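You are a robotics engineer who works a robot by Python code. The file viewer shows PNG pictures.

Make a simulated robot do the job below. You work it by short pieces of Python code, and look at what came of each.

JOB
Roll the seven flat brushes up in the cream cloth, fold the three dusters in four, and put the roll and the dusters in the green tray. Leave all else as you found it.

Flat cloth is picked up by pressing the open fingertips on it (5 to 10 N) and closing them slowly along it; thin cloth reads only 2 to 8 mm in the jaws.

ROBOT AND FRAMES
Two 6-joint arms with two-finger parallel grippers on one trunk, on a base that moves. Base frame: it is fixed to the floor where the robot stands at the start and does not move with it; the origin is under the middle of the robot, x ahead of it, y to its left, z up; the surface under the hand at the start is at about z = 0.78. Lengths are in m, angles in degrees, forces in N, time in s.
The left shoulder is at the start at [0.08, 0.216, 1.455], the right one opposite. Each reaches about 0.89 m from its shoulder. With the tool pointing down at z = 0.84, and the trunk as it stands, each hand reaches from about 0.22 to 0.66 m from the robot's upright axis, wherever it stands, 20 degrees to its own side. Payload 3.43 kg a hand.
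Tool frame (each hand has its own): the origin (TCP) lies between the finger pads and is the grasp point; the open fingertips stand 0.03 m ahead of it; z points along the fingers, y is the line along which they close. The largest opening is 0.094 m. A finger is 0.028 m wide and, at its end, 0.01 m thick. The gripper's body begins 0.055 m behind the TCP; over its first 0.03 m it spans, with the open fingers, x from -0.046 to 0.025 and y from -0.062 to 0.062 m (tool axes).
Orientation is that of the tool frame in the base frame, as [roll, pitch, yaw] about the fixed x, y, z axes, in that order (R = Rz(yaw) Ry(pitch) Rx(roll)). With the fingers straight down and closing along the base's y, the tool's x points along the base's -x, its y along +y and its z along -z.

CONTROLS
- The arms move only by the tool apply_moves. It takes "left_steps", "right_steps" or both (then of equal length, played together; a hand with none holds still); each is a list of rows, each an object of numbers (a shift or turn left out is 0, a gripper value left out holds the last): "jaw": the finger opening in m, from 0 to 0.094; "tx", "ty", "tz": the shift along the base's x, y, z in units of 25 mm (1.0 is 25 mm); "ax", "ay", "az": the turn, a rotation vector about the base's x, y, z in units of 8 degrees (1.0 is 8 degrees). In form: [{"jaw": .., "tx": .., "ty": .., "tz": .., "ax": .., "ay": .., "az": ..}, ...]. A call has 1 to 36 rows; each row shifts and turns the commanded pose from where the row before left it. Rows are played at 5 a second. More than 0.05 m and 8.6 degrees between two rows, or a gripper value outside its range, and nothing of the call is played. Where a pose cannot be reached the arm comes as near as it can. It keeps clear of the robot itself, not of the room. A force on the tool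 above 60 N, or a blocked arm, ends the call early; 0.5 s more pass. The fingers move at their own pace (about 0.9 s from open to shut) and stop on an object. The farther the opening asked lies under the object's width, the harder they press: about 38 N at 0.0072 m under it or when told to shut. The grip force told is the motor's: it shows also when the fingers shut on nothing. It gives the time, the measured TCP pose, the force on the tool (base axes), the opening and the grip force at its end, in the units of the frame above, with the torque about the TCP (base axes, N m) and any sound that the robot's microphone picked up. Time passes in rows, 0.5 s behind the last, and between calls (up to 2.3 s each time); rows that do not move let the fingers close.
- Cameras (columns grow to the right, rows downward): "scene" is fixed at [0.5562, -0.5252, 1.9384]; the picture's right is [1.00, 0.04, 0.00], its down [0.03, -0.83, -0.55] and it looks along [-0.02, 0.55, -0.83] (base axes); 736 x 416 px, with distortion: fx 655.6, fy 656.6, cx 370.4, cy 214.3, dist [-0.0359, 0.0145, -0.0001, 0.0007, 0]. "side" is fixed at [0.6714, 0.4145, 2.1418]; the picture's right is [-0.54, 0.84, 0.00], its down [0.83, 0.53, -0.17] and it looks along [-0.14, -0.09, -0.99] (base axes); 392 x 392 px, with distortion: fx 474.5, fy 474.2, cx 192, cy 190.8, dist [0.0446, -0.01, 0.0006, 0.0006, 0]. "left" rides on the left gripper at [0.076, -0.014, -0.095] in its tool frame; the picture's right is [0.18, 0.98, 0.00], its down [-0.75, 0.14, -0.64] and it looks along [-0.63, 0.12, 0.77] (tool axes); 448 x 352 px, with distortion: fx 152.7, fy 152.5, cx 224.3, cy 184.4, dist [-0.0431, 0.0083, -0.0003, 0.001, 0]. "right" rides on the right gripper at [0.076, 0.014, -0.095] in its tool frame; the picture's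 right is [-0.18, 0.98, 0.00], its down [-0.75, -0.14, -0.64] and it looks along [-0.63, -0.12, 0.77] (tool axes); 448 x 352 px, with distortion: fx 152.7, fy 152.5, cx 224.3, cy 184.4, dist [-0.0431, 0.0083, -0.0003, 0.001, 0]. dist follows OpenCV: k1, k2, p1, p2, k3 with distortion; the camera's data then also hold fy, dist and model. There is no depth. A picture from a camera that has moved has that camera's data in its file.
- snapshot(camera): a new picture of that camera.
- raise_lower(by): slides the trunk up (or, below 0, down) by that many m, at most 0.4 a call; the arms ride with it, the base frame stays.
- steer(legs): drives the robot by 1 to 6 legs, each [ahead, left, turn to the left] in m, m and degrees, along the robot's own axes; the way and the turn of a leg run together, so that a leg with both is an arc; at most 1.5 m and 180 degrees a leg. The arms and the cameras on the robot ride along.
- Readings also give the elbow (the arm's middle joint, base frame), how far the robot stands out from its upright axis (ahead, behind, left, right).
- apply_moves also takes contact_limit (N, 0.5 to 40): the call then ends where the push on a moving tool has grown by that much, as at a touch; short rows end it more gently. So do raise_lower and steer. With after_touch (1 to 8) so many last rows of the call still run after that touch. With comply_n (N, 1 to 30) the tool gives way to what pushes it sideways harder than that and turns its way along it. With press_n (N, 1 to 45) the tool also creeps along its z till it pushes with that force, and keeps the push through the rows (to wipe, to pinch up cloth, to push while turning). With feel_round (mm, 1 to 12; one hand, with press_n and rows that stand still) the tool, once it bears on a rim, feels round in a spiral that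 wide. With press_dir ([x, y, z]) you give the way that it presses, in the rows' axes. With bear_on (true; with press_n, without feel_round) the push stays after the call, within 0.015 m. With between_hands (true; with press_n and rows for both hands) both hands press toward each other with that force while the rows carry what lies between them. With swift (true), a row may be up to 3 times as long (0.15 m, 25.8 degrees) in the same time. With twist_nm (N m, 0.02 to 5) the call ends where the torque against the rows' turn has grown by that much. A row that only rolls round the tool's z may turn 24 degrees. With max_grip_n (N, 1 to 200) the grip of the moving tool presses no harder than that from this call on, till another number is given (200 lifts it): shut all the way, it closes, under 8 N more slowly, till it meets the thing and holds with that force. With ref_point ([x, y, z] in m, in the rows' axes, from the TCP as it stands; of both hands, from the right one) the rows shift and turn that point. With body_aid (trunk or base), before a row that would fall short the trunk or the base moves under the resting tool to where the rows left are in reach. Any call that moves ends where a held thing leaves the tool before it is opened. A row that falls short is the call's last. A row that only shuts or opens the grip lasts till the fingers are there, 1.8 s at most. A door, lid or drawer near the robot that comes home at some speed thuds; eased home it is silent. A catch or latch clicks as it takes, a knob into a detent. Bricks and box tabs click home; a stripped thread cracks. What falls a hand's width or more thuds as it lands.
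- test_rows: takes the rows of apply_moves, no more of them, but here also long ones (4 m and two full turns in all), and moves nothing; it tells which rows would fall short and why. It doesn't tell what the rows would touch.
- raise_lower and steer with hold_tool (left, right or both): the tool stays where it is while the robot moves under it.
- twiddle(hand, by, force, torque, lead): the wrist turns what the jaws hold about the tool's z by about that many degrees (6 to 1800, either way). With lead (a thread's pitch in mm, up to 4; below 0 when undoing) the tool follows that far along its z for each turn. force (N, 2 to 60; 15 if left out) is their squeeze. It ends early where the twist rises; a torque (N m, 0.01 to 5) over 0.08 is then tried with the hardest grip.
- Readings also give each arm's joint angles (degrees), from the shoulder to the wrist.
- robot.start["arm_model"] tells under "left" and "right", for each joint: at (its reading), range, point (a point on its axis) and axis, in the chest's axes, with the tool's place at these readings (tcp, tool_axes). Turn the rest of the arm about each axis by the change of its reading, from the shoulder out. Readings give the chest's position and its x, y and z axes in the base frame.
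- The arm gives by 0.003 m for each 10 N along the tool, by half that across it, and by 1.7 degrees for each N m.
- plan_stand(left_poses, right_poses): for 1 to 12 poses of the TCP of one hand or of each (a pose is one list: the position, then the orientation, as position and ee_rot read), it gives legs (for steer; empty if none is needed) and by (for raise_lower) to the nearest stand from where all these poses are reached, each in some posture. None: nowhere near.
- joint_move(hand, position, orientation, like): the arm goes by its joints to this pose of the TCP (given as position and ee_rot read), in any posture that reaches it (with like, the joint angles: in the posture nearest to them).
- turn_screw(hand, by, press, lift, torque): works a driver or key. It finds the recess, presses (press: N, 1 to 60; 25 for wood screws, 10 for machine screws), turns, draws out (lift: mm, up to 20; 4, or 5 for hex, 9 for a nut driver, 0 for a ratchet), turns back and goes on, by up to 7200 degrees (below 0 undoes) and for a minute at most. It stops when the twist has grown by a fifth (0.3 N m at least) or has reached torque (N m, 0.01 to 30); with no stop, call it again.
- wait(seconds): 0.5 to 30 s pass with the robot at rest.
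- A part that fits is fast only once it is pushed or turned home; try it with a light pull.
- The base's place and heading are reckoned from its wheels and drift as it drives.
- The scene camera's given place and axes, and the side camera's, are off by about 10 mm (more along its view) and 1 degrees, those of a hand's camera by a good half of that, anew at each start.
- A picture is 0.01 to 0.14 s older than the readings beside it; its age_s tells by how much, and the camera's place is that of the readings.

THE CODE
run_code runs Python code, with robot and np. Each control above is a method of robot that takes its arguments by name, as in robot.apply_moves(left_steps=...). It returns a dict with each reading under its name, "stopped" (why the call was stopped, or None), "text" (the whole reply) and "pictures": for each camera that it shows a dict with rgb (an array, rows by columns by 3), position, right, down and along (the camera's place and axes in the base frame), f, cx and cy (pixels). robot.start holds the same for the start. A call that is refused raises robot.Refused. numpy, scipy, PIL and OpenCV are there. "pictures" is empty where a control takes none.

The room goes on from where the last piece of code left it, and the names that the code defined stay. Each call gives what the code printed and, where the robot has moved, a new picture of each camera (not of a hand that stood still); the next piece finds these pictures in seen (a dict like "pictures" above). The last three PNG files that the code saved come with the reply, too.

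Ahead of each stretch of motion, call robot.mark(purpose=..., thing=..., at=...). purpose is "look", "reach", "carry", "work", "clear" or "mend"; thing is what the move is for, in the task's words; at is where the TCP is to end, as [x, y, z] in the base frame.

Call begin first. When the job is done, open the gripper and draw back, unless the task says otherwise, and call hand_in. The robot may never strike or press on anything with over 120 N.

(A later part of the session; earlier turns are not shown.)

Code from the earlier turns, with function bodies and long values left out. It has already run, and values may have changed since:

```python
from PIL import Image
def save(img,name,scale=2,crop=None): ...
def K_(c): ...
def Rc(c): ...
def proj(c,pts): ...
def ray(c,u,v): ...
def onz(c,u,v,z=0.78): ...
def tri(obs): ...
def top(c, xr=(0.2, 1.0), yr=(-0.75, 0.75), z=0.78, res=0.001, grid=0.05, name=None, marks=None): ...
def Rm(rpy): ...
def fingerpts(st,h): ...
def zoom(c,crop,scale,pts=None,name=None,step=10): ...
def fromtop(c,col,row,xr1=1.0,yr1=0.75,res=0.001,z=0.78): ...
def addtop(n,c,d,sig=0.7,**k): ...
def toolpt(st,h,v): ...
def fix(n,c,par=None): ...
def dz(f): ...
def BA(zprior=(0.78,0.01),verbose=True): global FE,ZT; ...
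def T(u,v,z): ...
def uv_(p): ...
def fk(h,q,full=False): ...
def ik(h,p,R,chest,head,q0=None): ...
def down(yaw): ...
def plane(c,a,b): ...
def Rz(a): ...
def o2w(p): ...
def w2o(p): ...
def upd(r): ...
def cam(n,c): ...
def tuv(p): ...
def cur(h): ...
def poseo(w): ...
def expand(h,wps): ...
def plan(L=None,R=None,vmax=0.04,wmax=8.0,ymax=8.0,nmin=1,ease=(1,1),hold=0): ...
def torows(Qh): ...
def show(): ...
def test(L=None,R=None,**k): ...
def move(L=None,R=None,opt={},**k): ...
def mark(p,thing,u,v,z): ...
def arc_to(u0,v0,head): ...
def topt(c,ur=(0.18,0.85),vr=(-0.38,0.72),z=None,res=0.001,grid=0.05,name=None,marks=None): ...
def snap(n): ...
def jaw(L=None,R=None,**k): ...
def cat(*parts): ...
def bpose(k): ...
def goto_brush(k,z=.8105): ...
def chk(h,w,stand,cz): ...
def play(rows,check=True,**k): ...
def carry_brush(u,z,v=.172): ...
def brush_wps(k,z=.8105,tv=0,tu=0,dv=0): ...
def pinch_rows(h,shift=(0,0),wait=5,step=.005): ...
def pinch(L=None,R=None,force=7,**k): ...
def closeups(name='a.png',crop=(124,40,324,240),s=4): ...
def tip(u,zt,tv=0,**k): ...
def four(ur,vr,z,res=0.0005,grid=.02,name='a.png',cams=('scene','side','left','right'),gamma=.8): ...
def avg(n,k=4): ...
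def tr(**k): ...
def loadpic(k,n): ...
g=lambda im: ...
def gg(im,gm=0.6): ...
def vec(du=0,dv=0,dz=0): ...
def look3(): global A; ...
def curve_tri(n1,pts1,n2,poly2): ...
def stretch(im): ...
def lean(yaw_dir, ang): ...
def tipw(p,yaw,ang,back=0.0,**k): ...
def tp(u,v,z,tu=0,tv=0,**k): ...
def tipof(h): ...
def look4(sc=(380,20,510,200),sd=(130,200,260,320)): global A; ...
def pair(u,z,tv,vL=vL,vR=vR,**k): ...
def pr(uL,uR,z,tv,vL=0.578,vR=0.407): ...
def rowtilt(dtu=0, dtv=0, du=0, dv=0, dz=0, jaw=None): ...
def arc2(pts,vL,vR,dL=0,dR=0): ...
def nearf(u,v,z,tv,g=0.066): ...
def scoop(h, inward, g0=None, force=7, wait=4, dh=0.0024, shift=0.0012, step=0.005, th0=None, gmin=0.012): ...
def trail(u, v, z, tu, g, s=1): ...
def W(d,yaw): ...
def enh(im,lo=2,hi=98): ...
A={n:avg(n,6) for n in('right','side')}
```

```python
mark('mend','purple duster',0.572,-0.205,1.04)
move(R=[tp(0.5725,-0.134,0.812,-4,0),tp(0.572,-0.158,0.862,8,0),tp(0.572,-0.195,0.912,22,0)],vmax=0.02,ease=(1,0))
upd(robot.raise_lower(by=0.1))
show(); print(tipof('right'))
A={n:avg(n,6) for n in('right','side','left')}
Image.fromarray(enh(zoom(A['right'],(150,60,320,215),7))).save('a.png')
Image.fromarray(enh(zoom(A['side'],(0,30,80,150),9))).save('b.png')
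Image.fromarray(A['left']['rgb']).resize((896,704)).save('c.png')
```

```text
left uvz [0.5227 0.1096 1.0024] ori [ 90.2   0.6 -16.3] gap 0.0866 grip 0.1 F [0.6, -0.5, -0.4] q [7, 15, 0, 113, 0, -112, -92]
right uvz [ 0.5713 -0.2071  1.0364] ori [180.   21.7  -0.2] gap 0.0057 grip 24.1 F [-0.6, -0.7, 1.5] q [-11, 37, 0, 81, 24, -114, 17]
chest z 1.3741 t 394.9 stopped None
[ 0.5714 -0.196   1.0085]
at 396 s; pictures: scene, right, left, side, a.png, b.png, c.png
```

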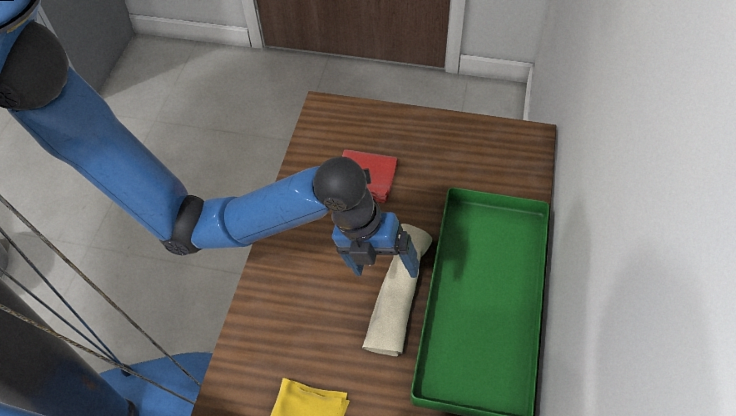

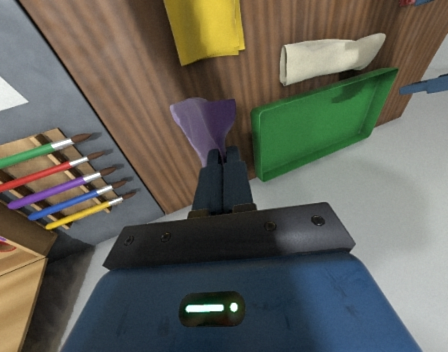

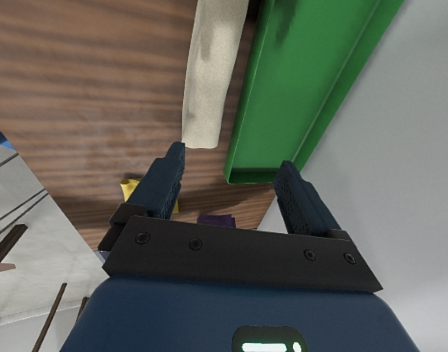

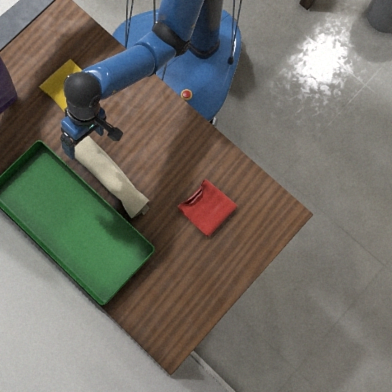

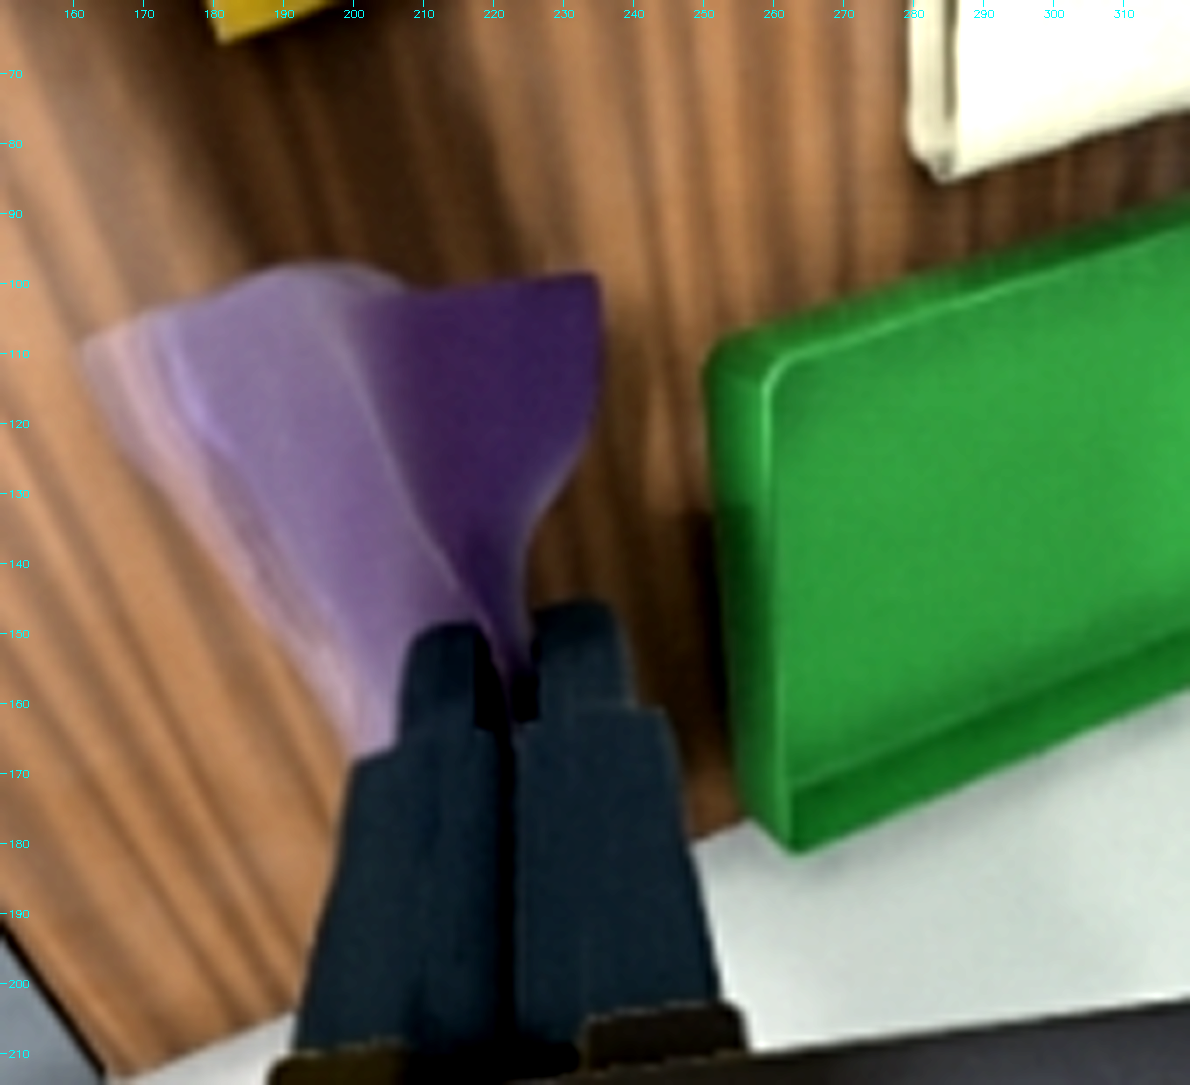

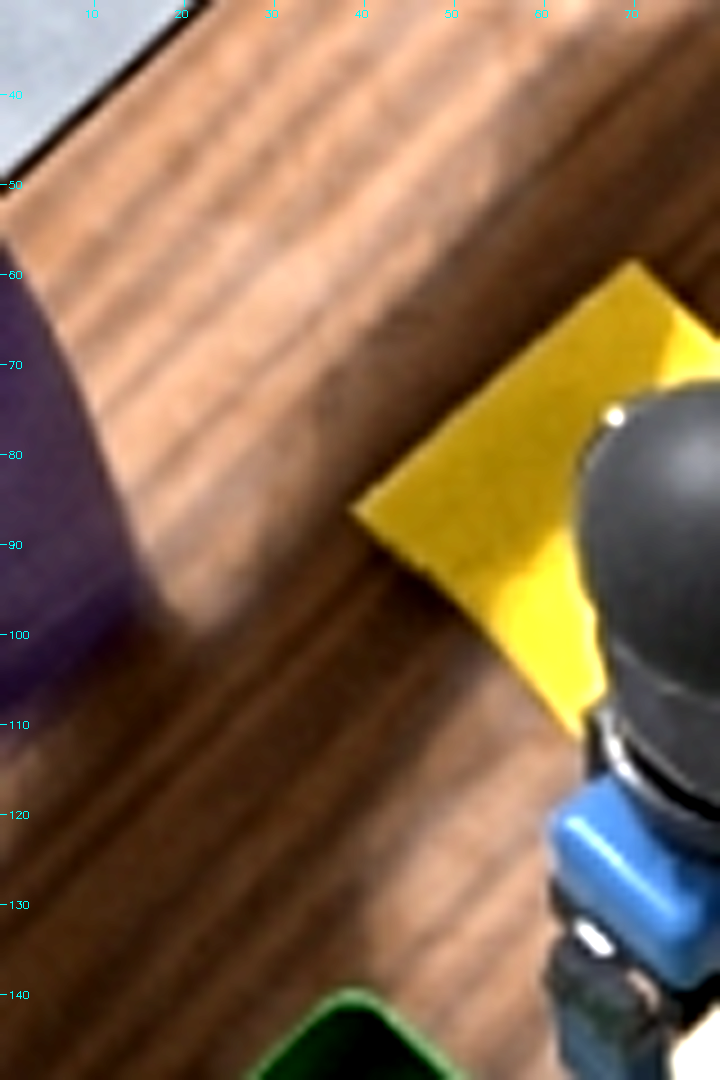

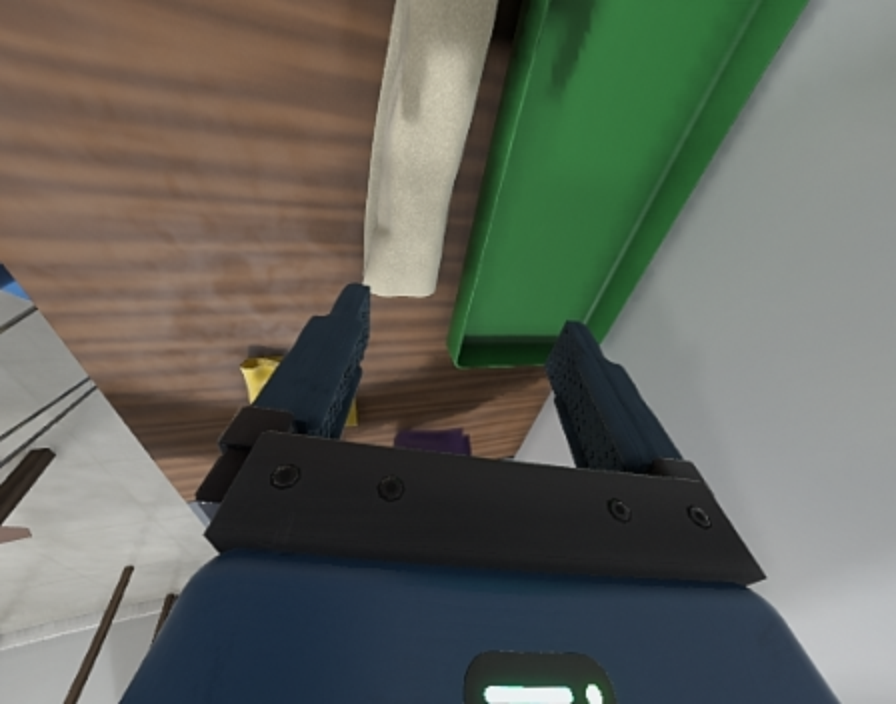

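```python
A={n:avg(n,4) for n in('right','side','left')}
Image.fromarray(enh(gg(zoom(A['left'],(185,200,250,235),16),0.5))).save('a.png')
Image.fromarray(enh(gg(zoom(A['side'],(0,50,40,130),12),0.5))).save('b.png')
Image.fromarray(enh(zoom(A['right'],(150,80,260,180),9))).save('c.png')
```

```text
at 397 s; pictures: a.png, b.png, c.png
```

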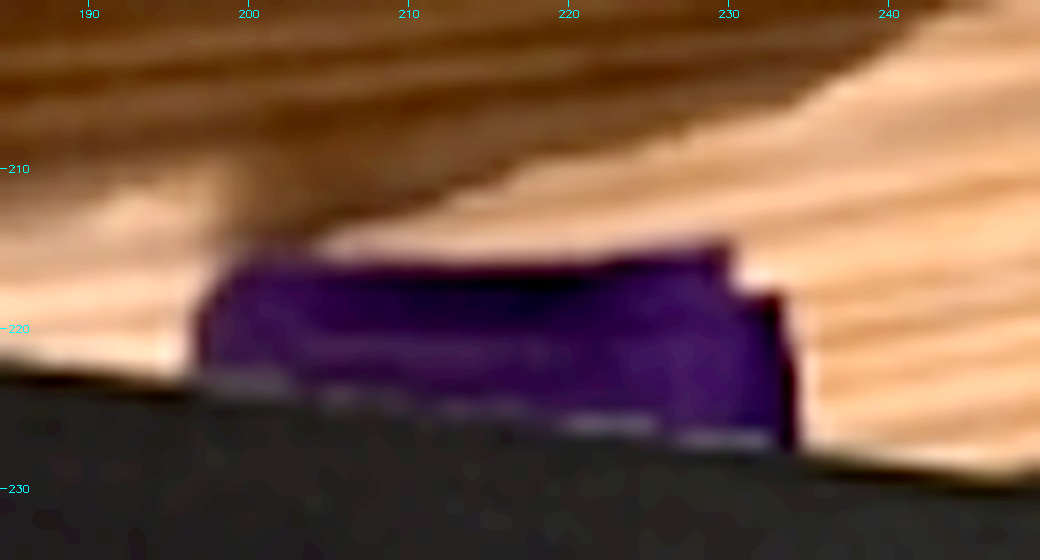

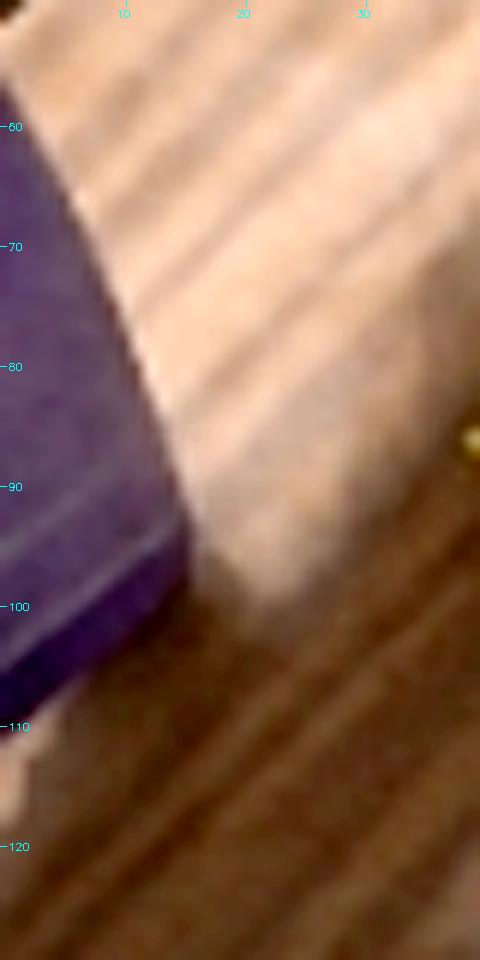

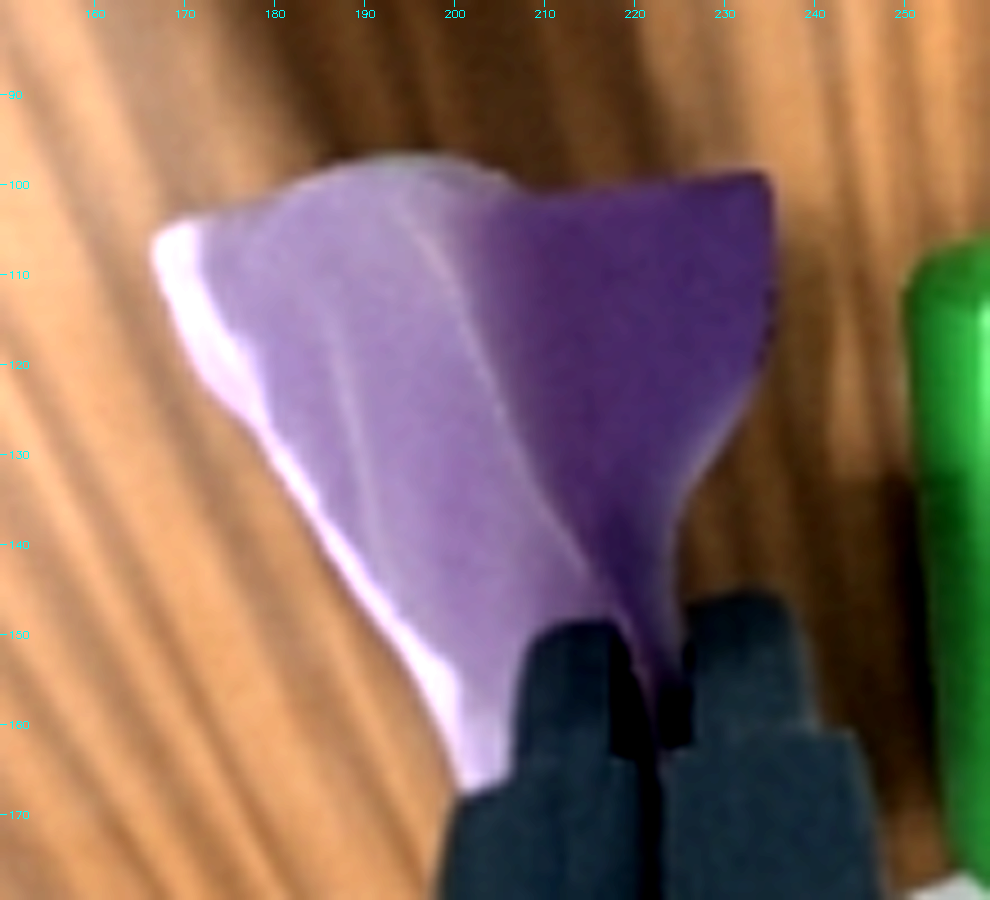

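```python
def onv(c,x,y,v):
    o=tuv(np.array(c['position'])); d=tuv(np.array(c['position'])+ray(c,x,y))-o
    return np.round(o+d*(v-o[1])/d[1],4)
for p in[(200,215),(215,215.7),(229.5,215),(233,218),(197,220)]:
    print(p,[onv(A['left'],*p,v).tolist() for v in(-0.18,-0.19,-0.2)])
for p in[(15,97),(0,111),(15,93),(0,105)]:
    print(p,[onv(A['side'],*p,v).tolist() for v in(-0.18,-0.19,-0.2)])
for p in[(167,106),(177,126),(200,167)]:
    print(p,[np.round(tuv(onz(A['right'],*p,z)),4).tolist() for z in(0.80,0.82)])
```

```text
(200, 215) [[0.5526, -0.18, 0.8058], [0.5547, -0.19, 0.7982], [0.5568, -0.2, 0.7905]]
(215, 215.7) [[0.5964, -0.18, 0.8142], [0.5997, -0.19, 0.8068], [0.603, -0.2, 0.7994]]
(229.5, 215) [[0.6418, -0.18, 0.8176], [0.6464, -0.19, 0.8103], [0.651, -0.2, 0.8029]]
(233, 218) [[0.6492, -0.18, 0.8301], [0.654, -0.19, 0.8231], [0.6588, -0.2, 0.8161]]
(197, 220) [[0.5413, -0.18, 0.8223], [0.5431, -0.19, 0.8151], [0.5448, -0.2, 0.8079]]
(15, 97) [[0.5625, -0.18, 0.8306], [0.5622, -0.19, 0.8121], [0.5618, -0.2, 0.7936]]
(0, 111) [[0.6204, -0.18, 0.8307], [0.6209, -0.19, 0.8122], [0.6213, -0.2, 0.7937]]
(15, 93) [[0.5546, -0.18, 0.8466], [0.5542, -0.19, 0.8283], [0.5537, -0.2, 0.8101]]
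(0, 105) [[0.6078, -0.18, 0.8544], [0.6081, -0.19, 0.8363], [0.6084, -0.2, 0.8181]]
(167, 106) [[0.5444, -0.2252, 0.8], [0.5415, -0.2255, 0.82]]
(177, 126) [[0.5841, -0.2211, 0.8], [0.5788, -0.2216, 0.82]]
(200, 167) [[0.6934, -0.2043, 0.8], [0.6814, -0.2059, 0.82]]
at 397 s; pictures: none, as the robot has not moved
```

```python
R=[tp(0.563,-0.245,0.996,26,1),tp(0.561,-0.24,0.978,25,3),tp(0.566,-0.195,0.957,20,4),tp(0.571,-0.145,0.918,14,4),tp(0.574,-0.103,0.878,10,3)]
mark('work','purple duster',0.574,-0.108,0.907)
move(R=R,vmax=0.014)
show(); print(tipof('right'))
A={n:avg(n,6) for n in('right','side','left')}
Image.fromarray(enh(zoom(A['right'],(120,60,290,215),7))).save('a.png')
four((0.48,0.68),(-0.28,-0.04),0.783,res=0.0004,grid=0.02,name='b.png',cams=('side','right'))
```

```text
left uvz [0.5225 0.1096 1.0031] ori [ 90.2   0.6 -16.3] gap 0.0866 grip 0.1 F [0.2, -0.6, -0.2] q [7, 15, 0, 113, 0, -112, -92]
right uvz [ 0.5759 -0.108   0.9078] ori [180.2  10.4   3.2] gap 0.0057 grip 24.1 F [0.3, -0.7, 2.6] q [-24, 43, 0, 49, 11, -92, 20]
chest z 1.3741 t 401.7 stopped None
[ 0.5742 -0.1026  0.8783]
at 402 s; pictures: scene, right, side, a.png, b.png
```

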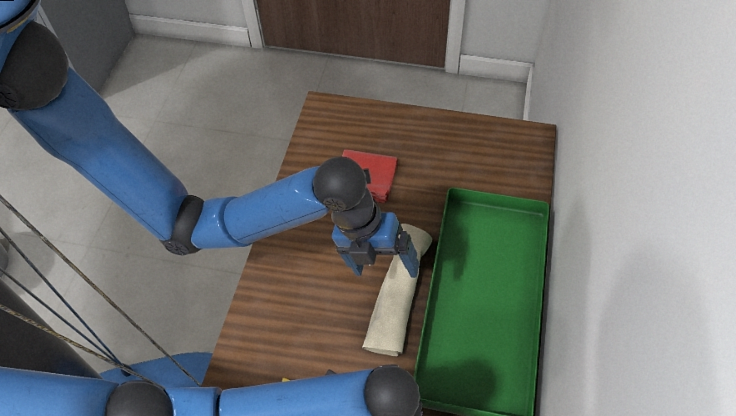

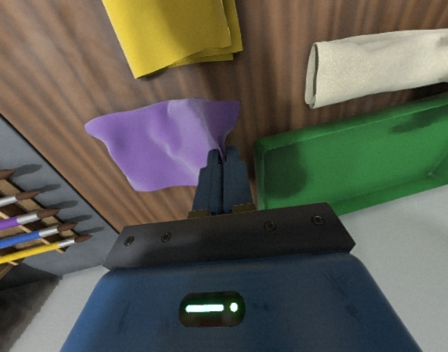

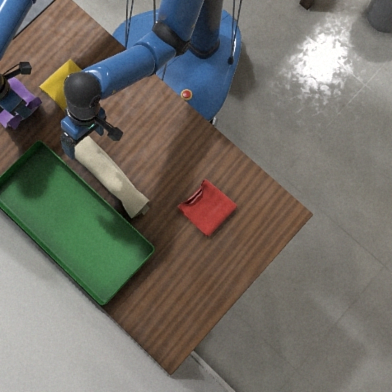

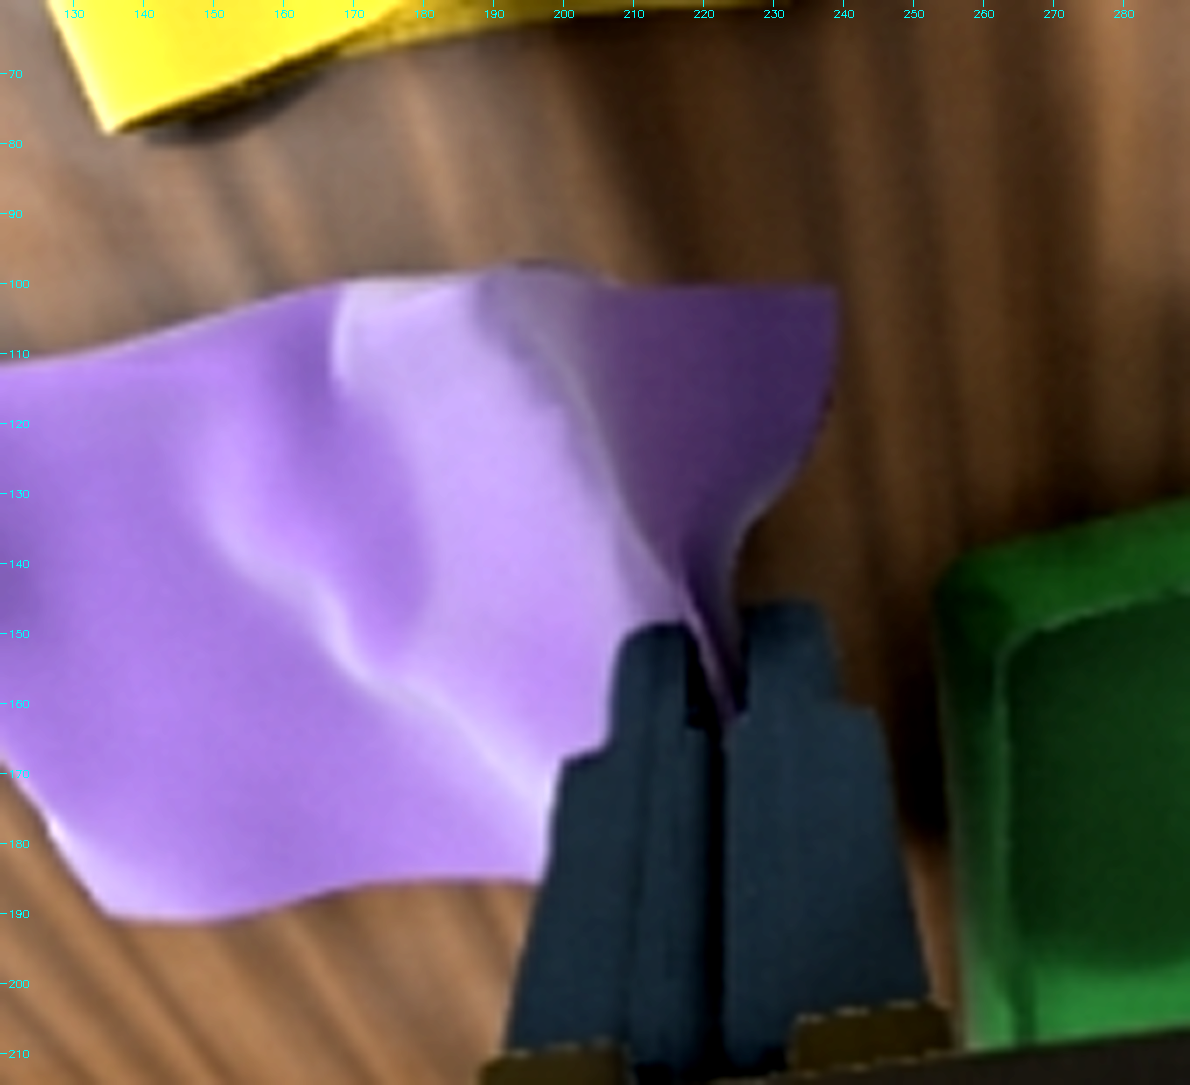

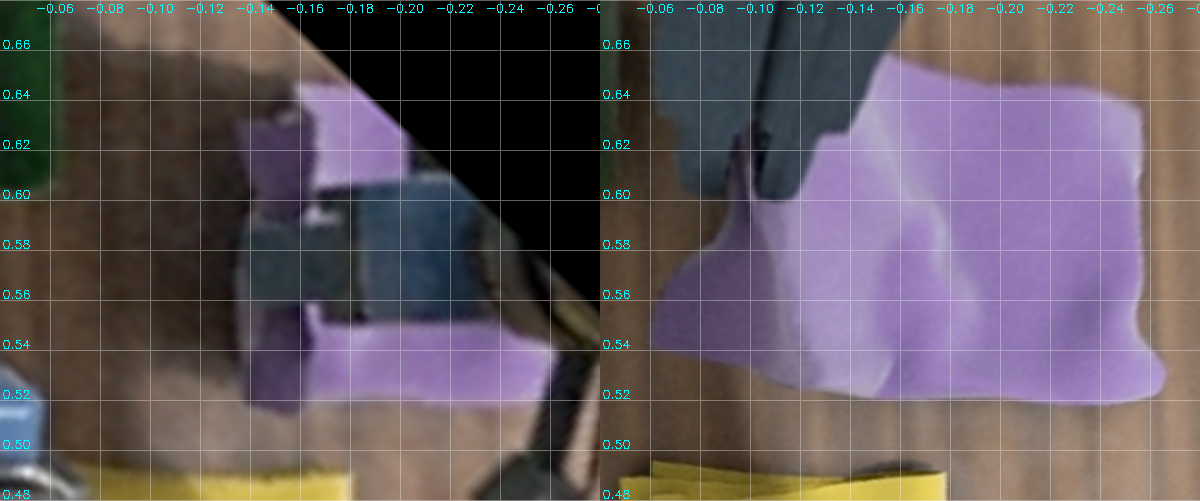

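```python
R=[tp(0.575,-0.113,0.868,10,3),tp(0.5765,-0.148,0.86,13,2),tp(0.578,-0.184,0.841,18,1),tp(0.579,-0.203,0.818,21,0),tp(0.579,-0.21,0.801,22,0)]
mark('work','purple duster',0.579,-0.221,0.829)
move(R=R,vmax=0.016)
show(); print(tipof('right'))
A={n:avg(n,6) for n in('right','side')}
Image.fromarray(enh(zoom(A['right'],(160,70,330,215),7))).save('a.png')
four((0.48,0.68),(-0.30,-0.08),0.785,res=0.0004,grid=0.02,name='b.png',cams=('side','right'))
```

```text
left uvz [0.5224 0.1095 1.0031] ori [ 90.2   0.6 -16.3] gap 0.0866 grip 0.0 F [-0.1, -0.3, -0.5] q [7, 15, 0, 113, 0, -112, -92]
right uvz [ 0.5781 -0.2222  0.8284] ori [180.2  21.6   0.1] gap 0.0057 grip 24.6 F [1.4, -1.0, 2.5] q [-9, 36, 0, 45, 22, -80, 1]
chest z 1.3741 t 404.4 stopped None
[ 0.5781 -0.2112  0.8005]
at 404 s; pictures: scene, right, side, a.png, b.png
```

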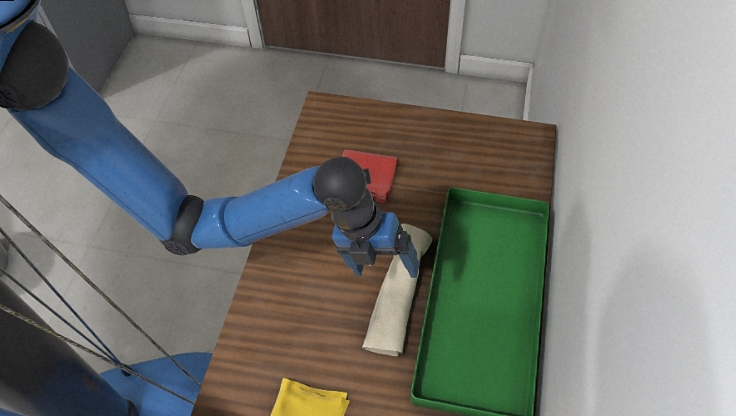

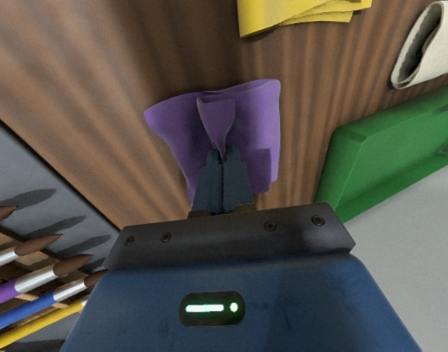

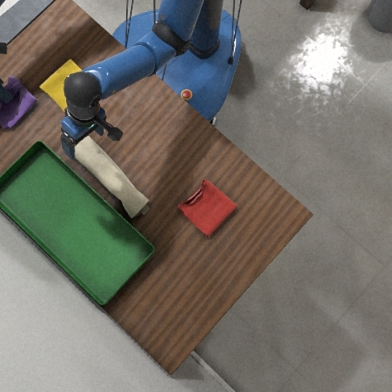

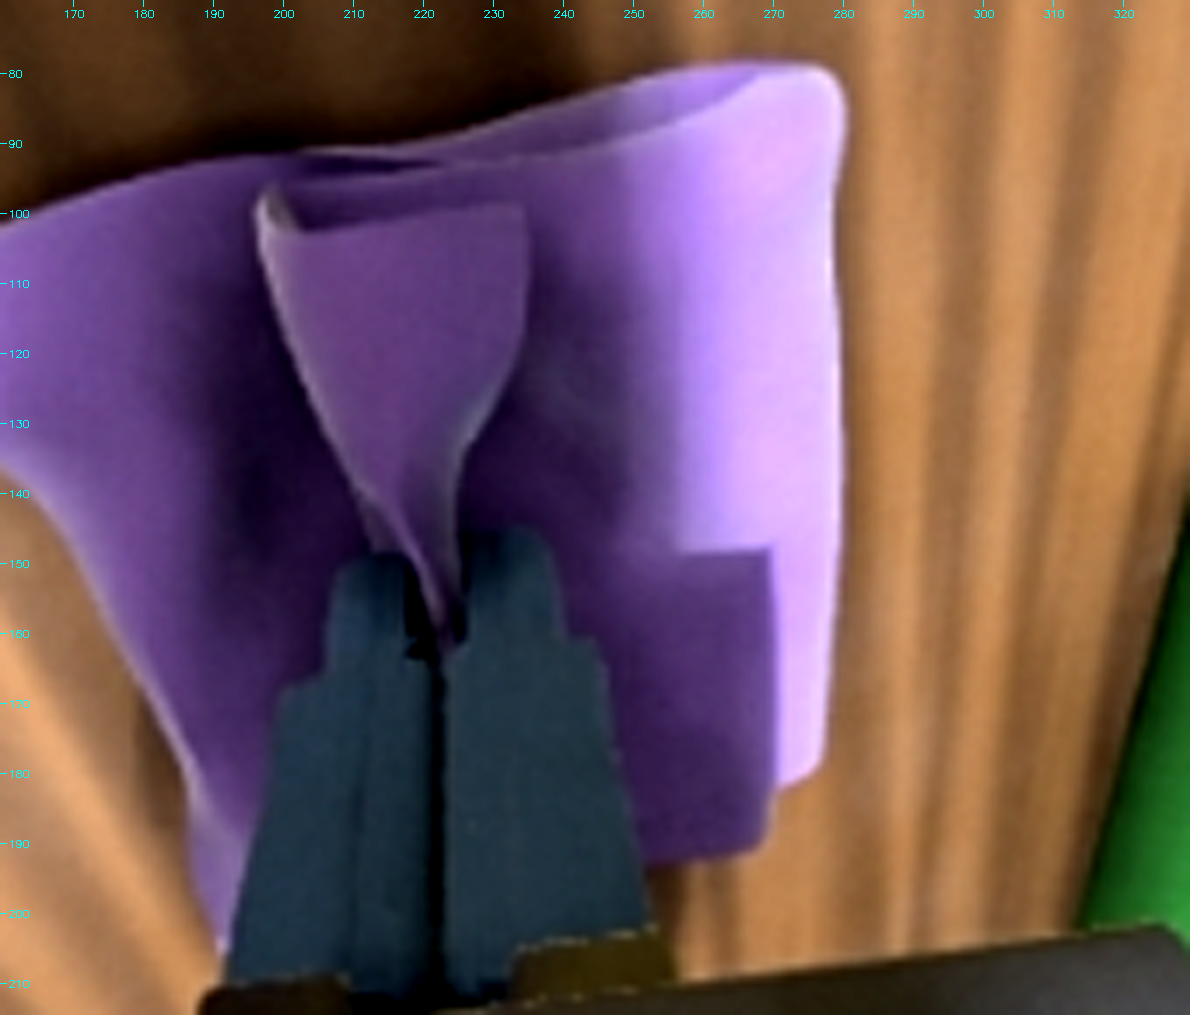

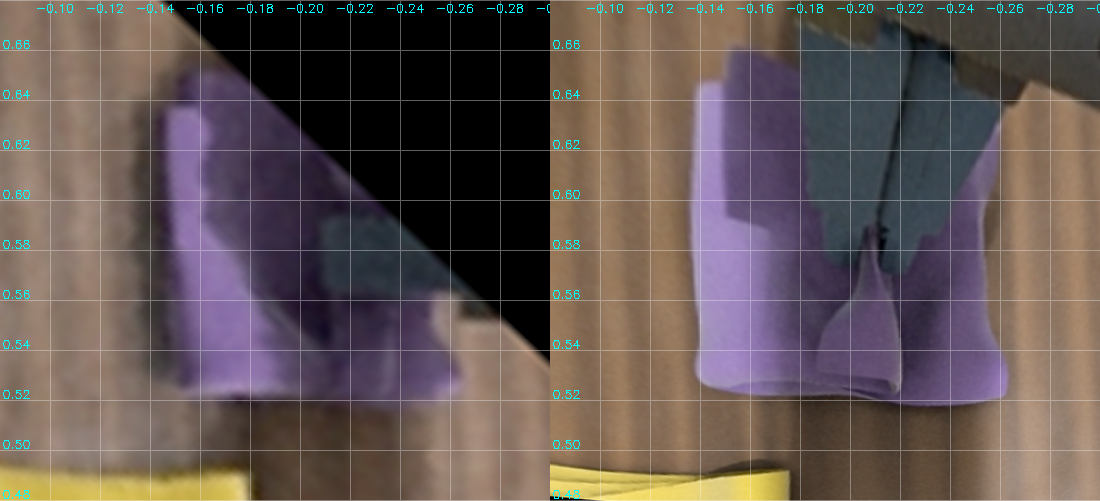

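```python
A={n:avg(n,10) for n in('right','side')}
Image.fromarray(enh(gg(zoom(A['right'],(215,110,295,210),11),0.5),0.5,99.5)).save('a.png')
Image.fromarray(enh(gg(zoom(A['side'],(0,75,45,135),16),0.5),0.5,99.5)).save('b.png')
```

```text
at 404 s; pictures: a.png, b.png
```

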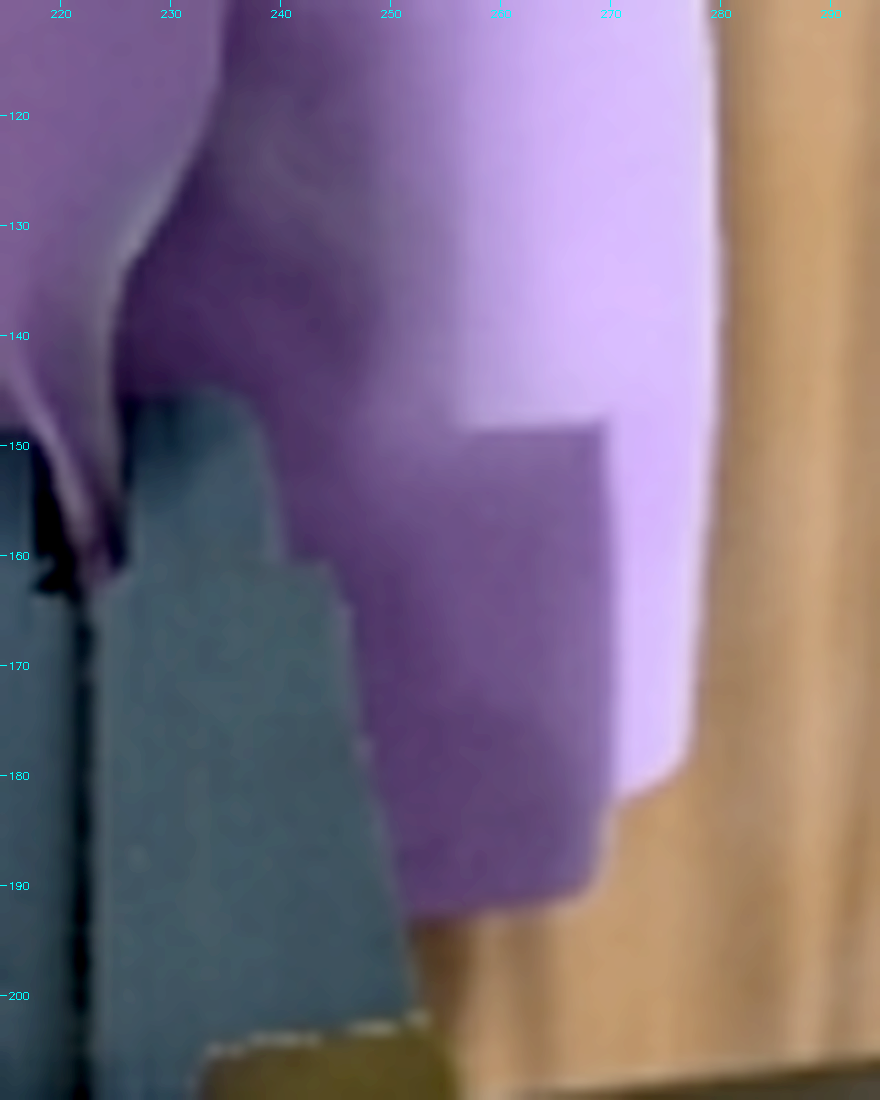

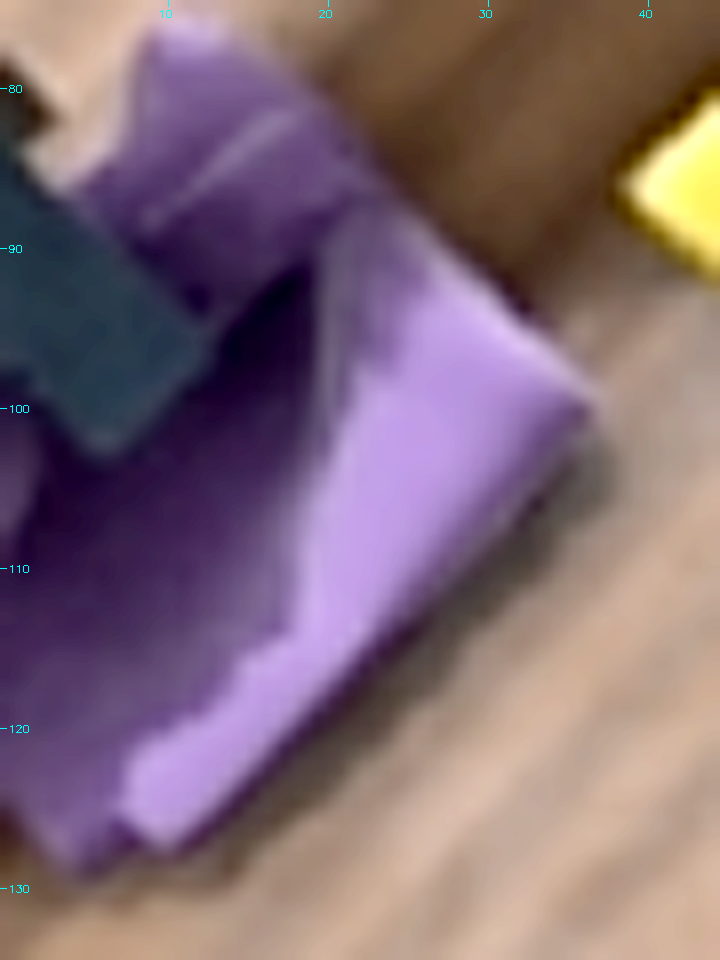

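```python
mark('clear','purple duster',0.578,-0.24,0.828)
R=[trail(0.5781,-0.2075,0.7995,16,0.02,s=-1),trail(0.5781,-0.207,0.797,8,0.045,s=-1),trail(0.5781,-0.207,0.795,2,0.066,s=-1)]
print([{k:round(x,4) for k,x in r.items()} for r in R])
move(R=R,vmax=0.012)
show(); print(tipof('right'))
A={n:avg(n,8) for n in('right','side')}
Image.fromarray(enh(gg(zoom(A['right'],(170,70,330,215),7),0.6),0.5,99.5)).save('a.png')
Image.fromarray(enh(gg(zoom(A['side'],(0,70,45,135),15),0.5),0.5,99.5)).save('b.png')
```

```text
[{'u': np.float64(0.5781), 'v': np.float64(-0.2254), 'z': np.float64(0.8256), 'tu': 16, 'tv': 0, 'jaw': 0.02}, {'u': np.float64(0.5781), 'v': np.float64(-0.2335), 'z': np.float64(0.8236), 'tu': 8, 'tv': 0, 'jaw': 0.045}, {'u': np.float64(0.5781), 'v': np.float64(-0.241), 'z': np.float64(0.8238), 'tu': 2, 'tv': 0, 'jaw': 0.066}]
left uvz [0.5226 0.1095 1.003 ] ori [ 90.2   0.6 -16.3] gap 0.0866 grip 0.1 F [-0.1, -0.2, -0.1] q [7, 15, 0, 113, 0, -112, -92]
right uvz [ 0.5785 -0.2411  0.8247] ori [180.2   2.1  -0.1] gap 0.0661 grip 0.1 F [-0.5, 0.8, 0.9] q [-14, 37, 0, 46, 2, -82, 9]
chest z 1.3741 t 405.6 stopped None
[ 0.5786 -0.24    0.7947]
at 406 s; pictures: scene, right, side, a.png, b.png
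```

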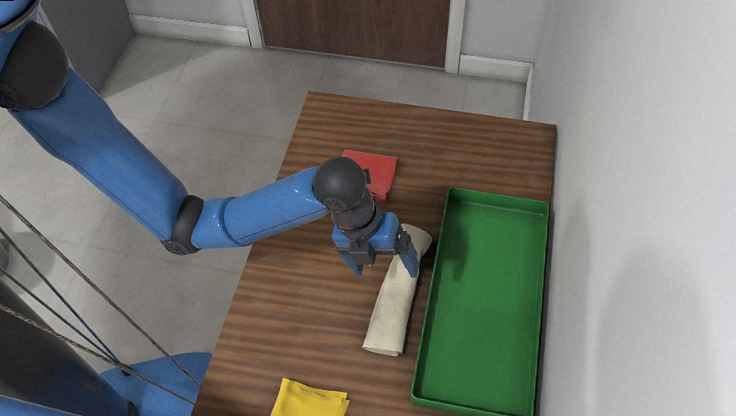

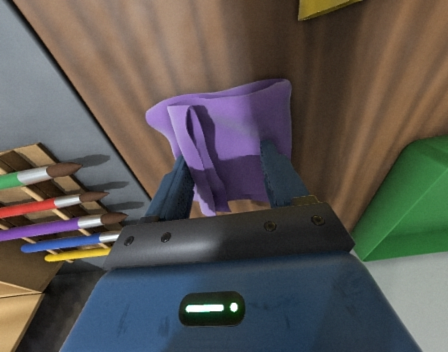

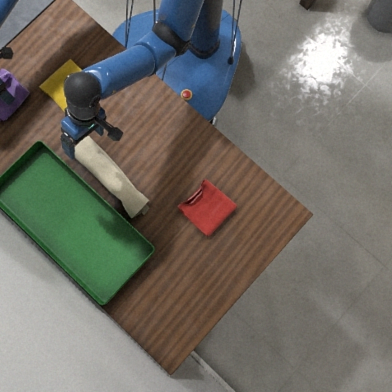

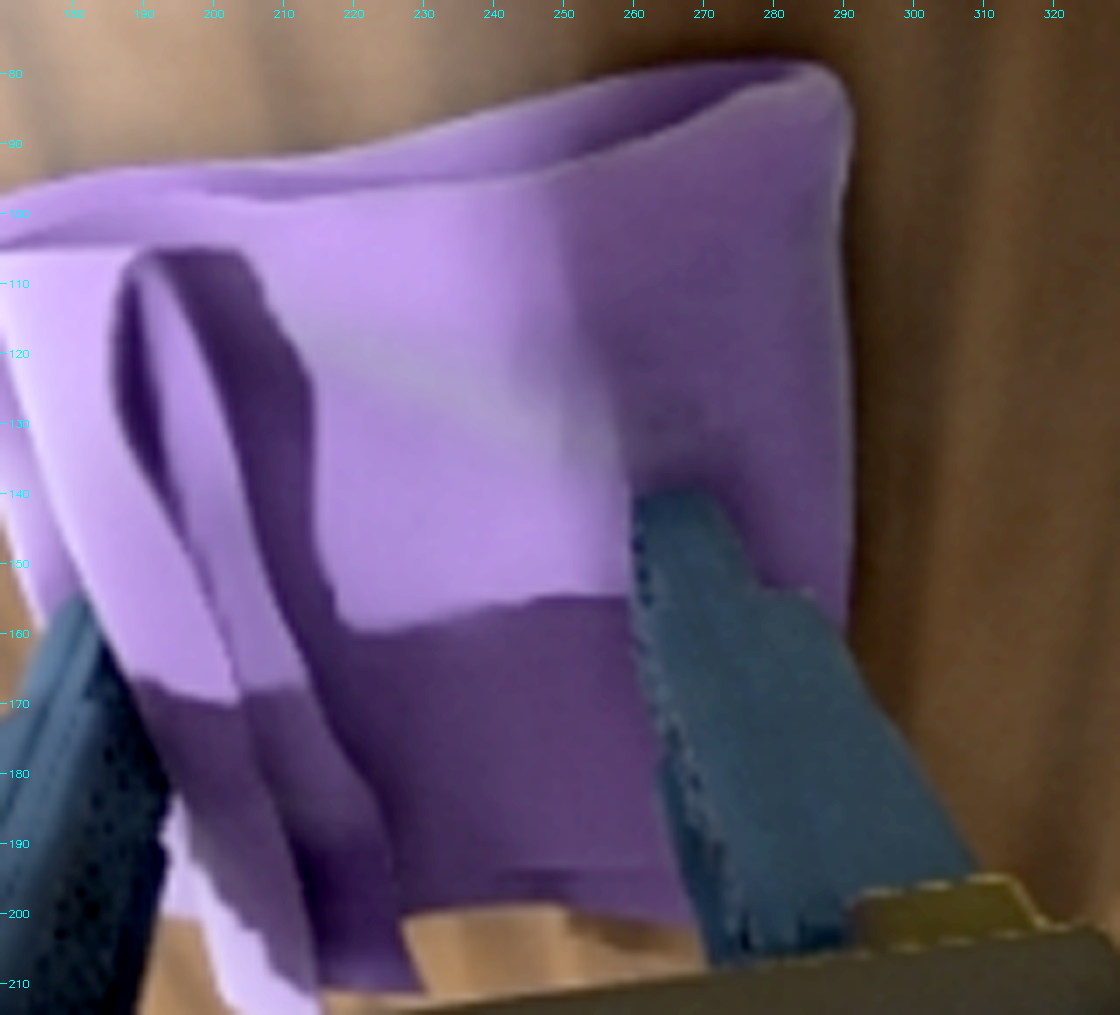

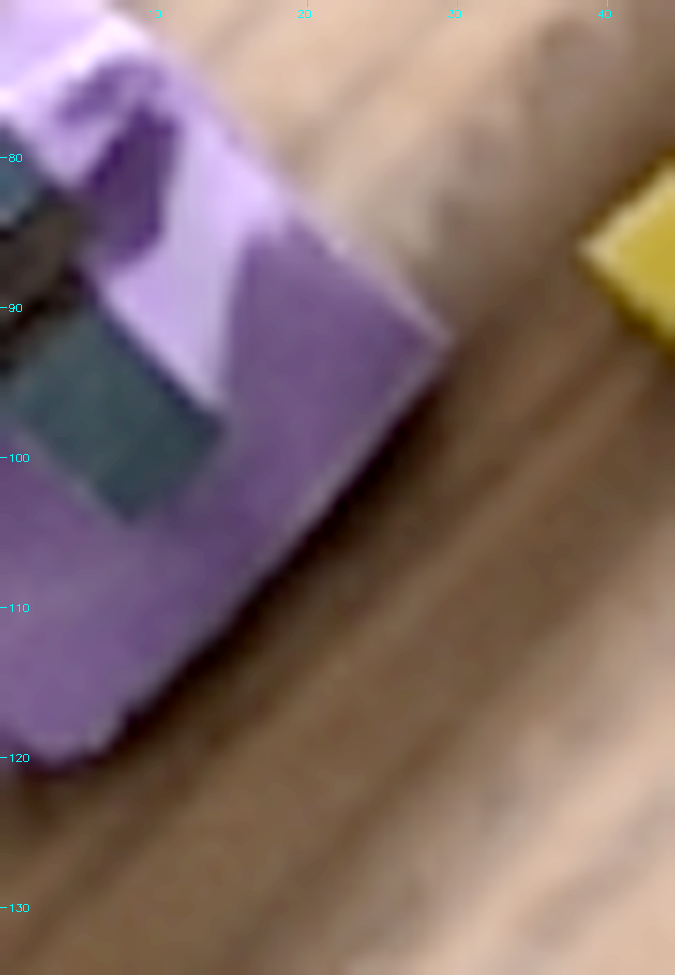

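```python
four((0.48,0.68),(-0.34,-0.12),0.787,res=0.0003,grid=0.02,name='a.png',cams=('side','right'))
Image.fromarray(enh(gg(zoom(A['right'],(135,70,265,220),7),0.8),0.5,99.5)).save('b.png')
```

```text
at 406 s; pictures: a.png, b.png
```

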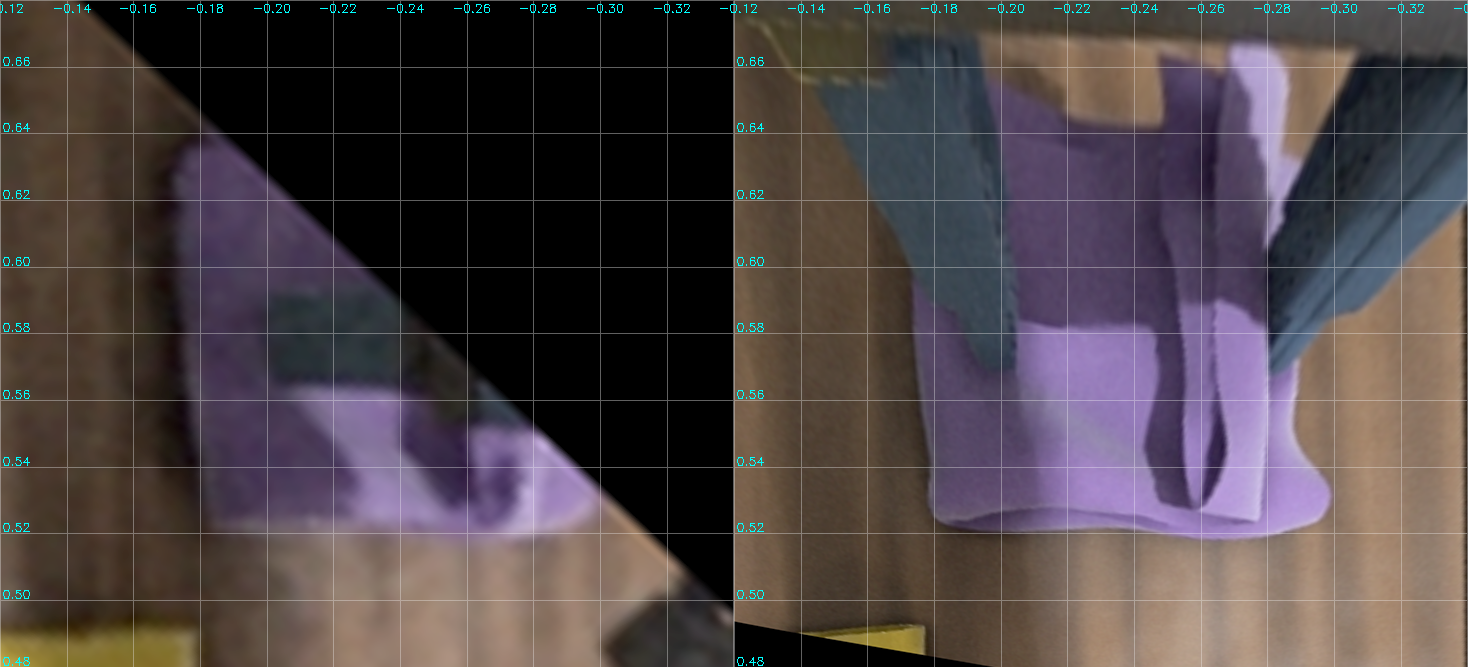

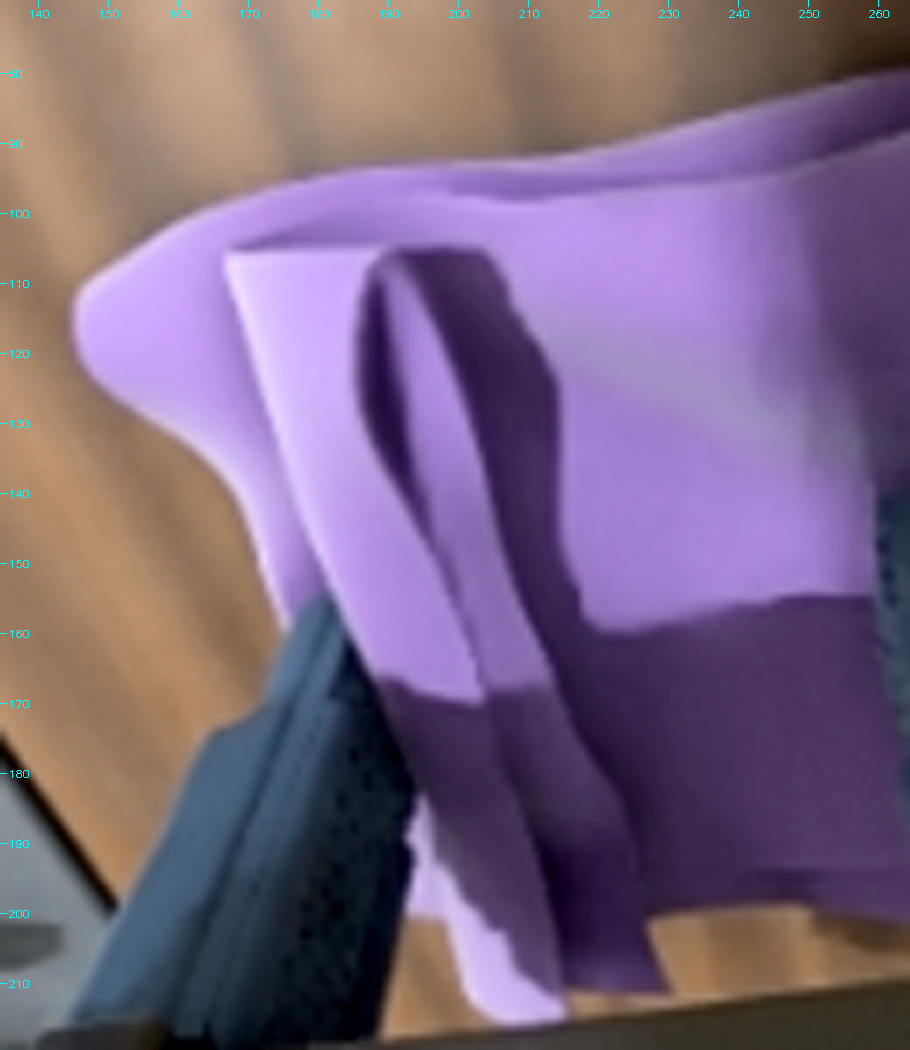

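```python
mark('work','purple duster',0.578,-0.285,0.834)
R=[trail(0.579,v,z,tu,g,s=-1) for v,z,tu,g in[(-0.216,0.7975,-8,0.062),(-0.24,0.797,-18,0.05),(-0.262,0.797,-20,0.042),(-0.277,0.7985,-20,0.04)]]
move(R=R,vmax=0.009)
show(); print(tipof('right'))
A={n:avg(n,6) for n in('right','side')}
Image.fromarray(enh(gg(zoom(A['right'],(150,70,330,220),6),0.8),0.5,99.5)).save('a.png')
four((0.48,0.68),(-0.38,-0.14),0.787,res=0.0003,grid=0.02,name='b.png',cams=('side','right'))
```

```text
left uvz [0.5224 0.1095 1.0031] ori [ 90.2   0.6 -16.3] gap 0.0866 grip 0.0 F [0.2, -0.4, -0.2] q [7, 15, 0, 113, 0, -112, -92]
right uvz [ 0.5791 -0.2851  0.8334] ori [180.2 -20.   -0.1] gap 0.0399 grip 0.1 F [1.2, 1.1, 1.4] q [-18, 39, 0, 41, -20, -85, 15]
chest z 1.3741 t 407.8 stopped None
[ 0.5792 -0.2954  0.8052]
at 408 s; pictures: scene, right, side, a.png, b.png
```

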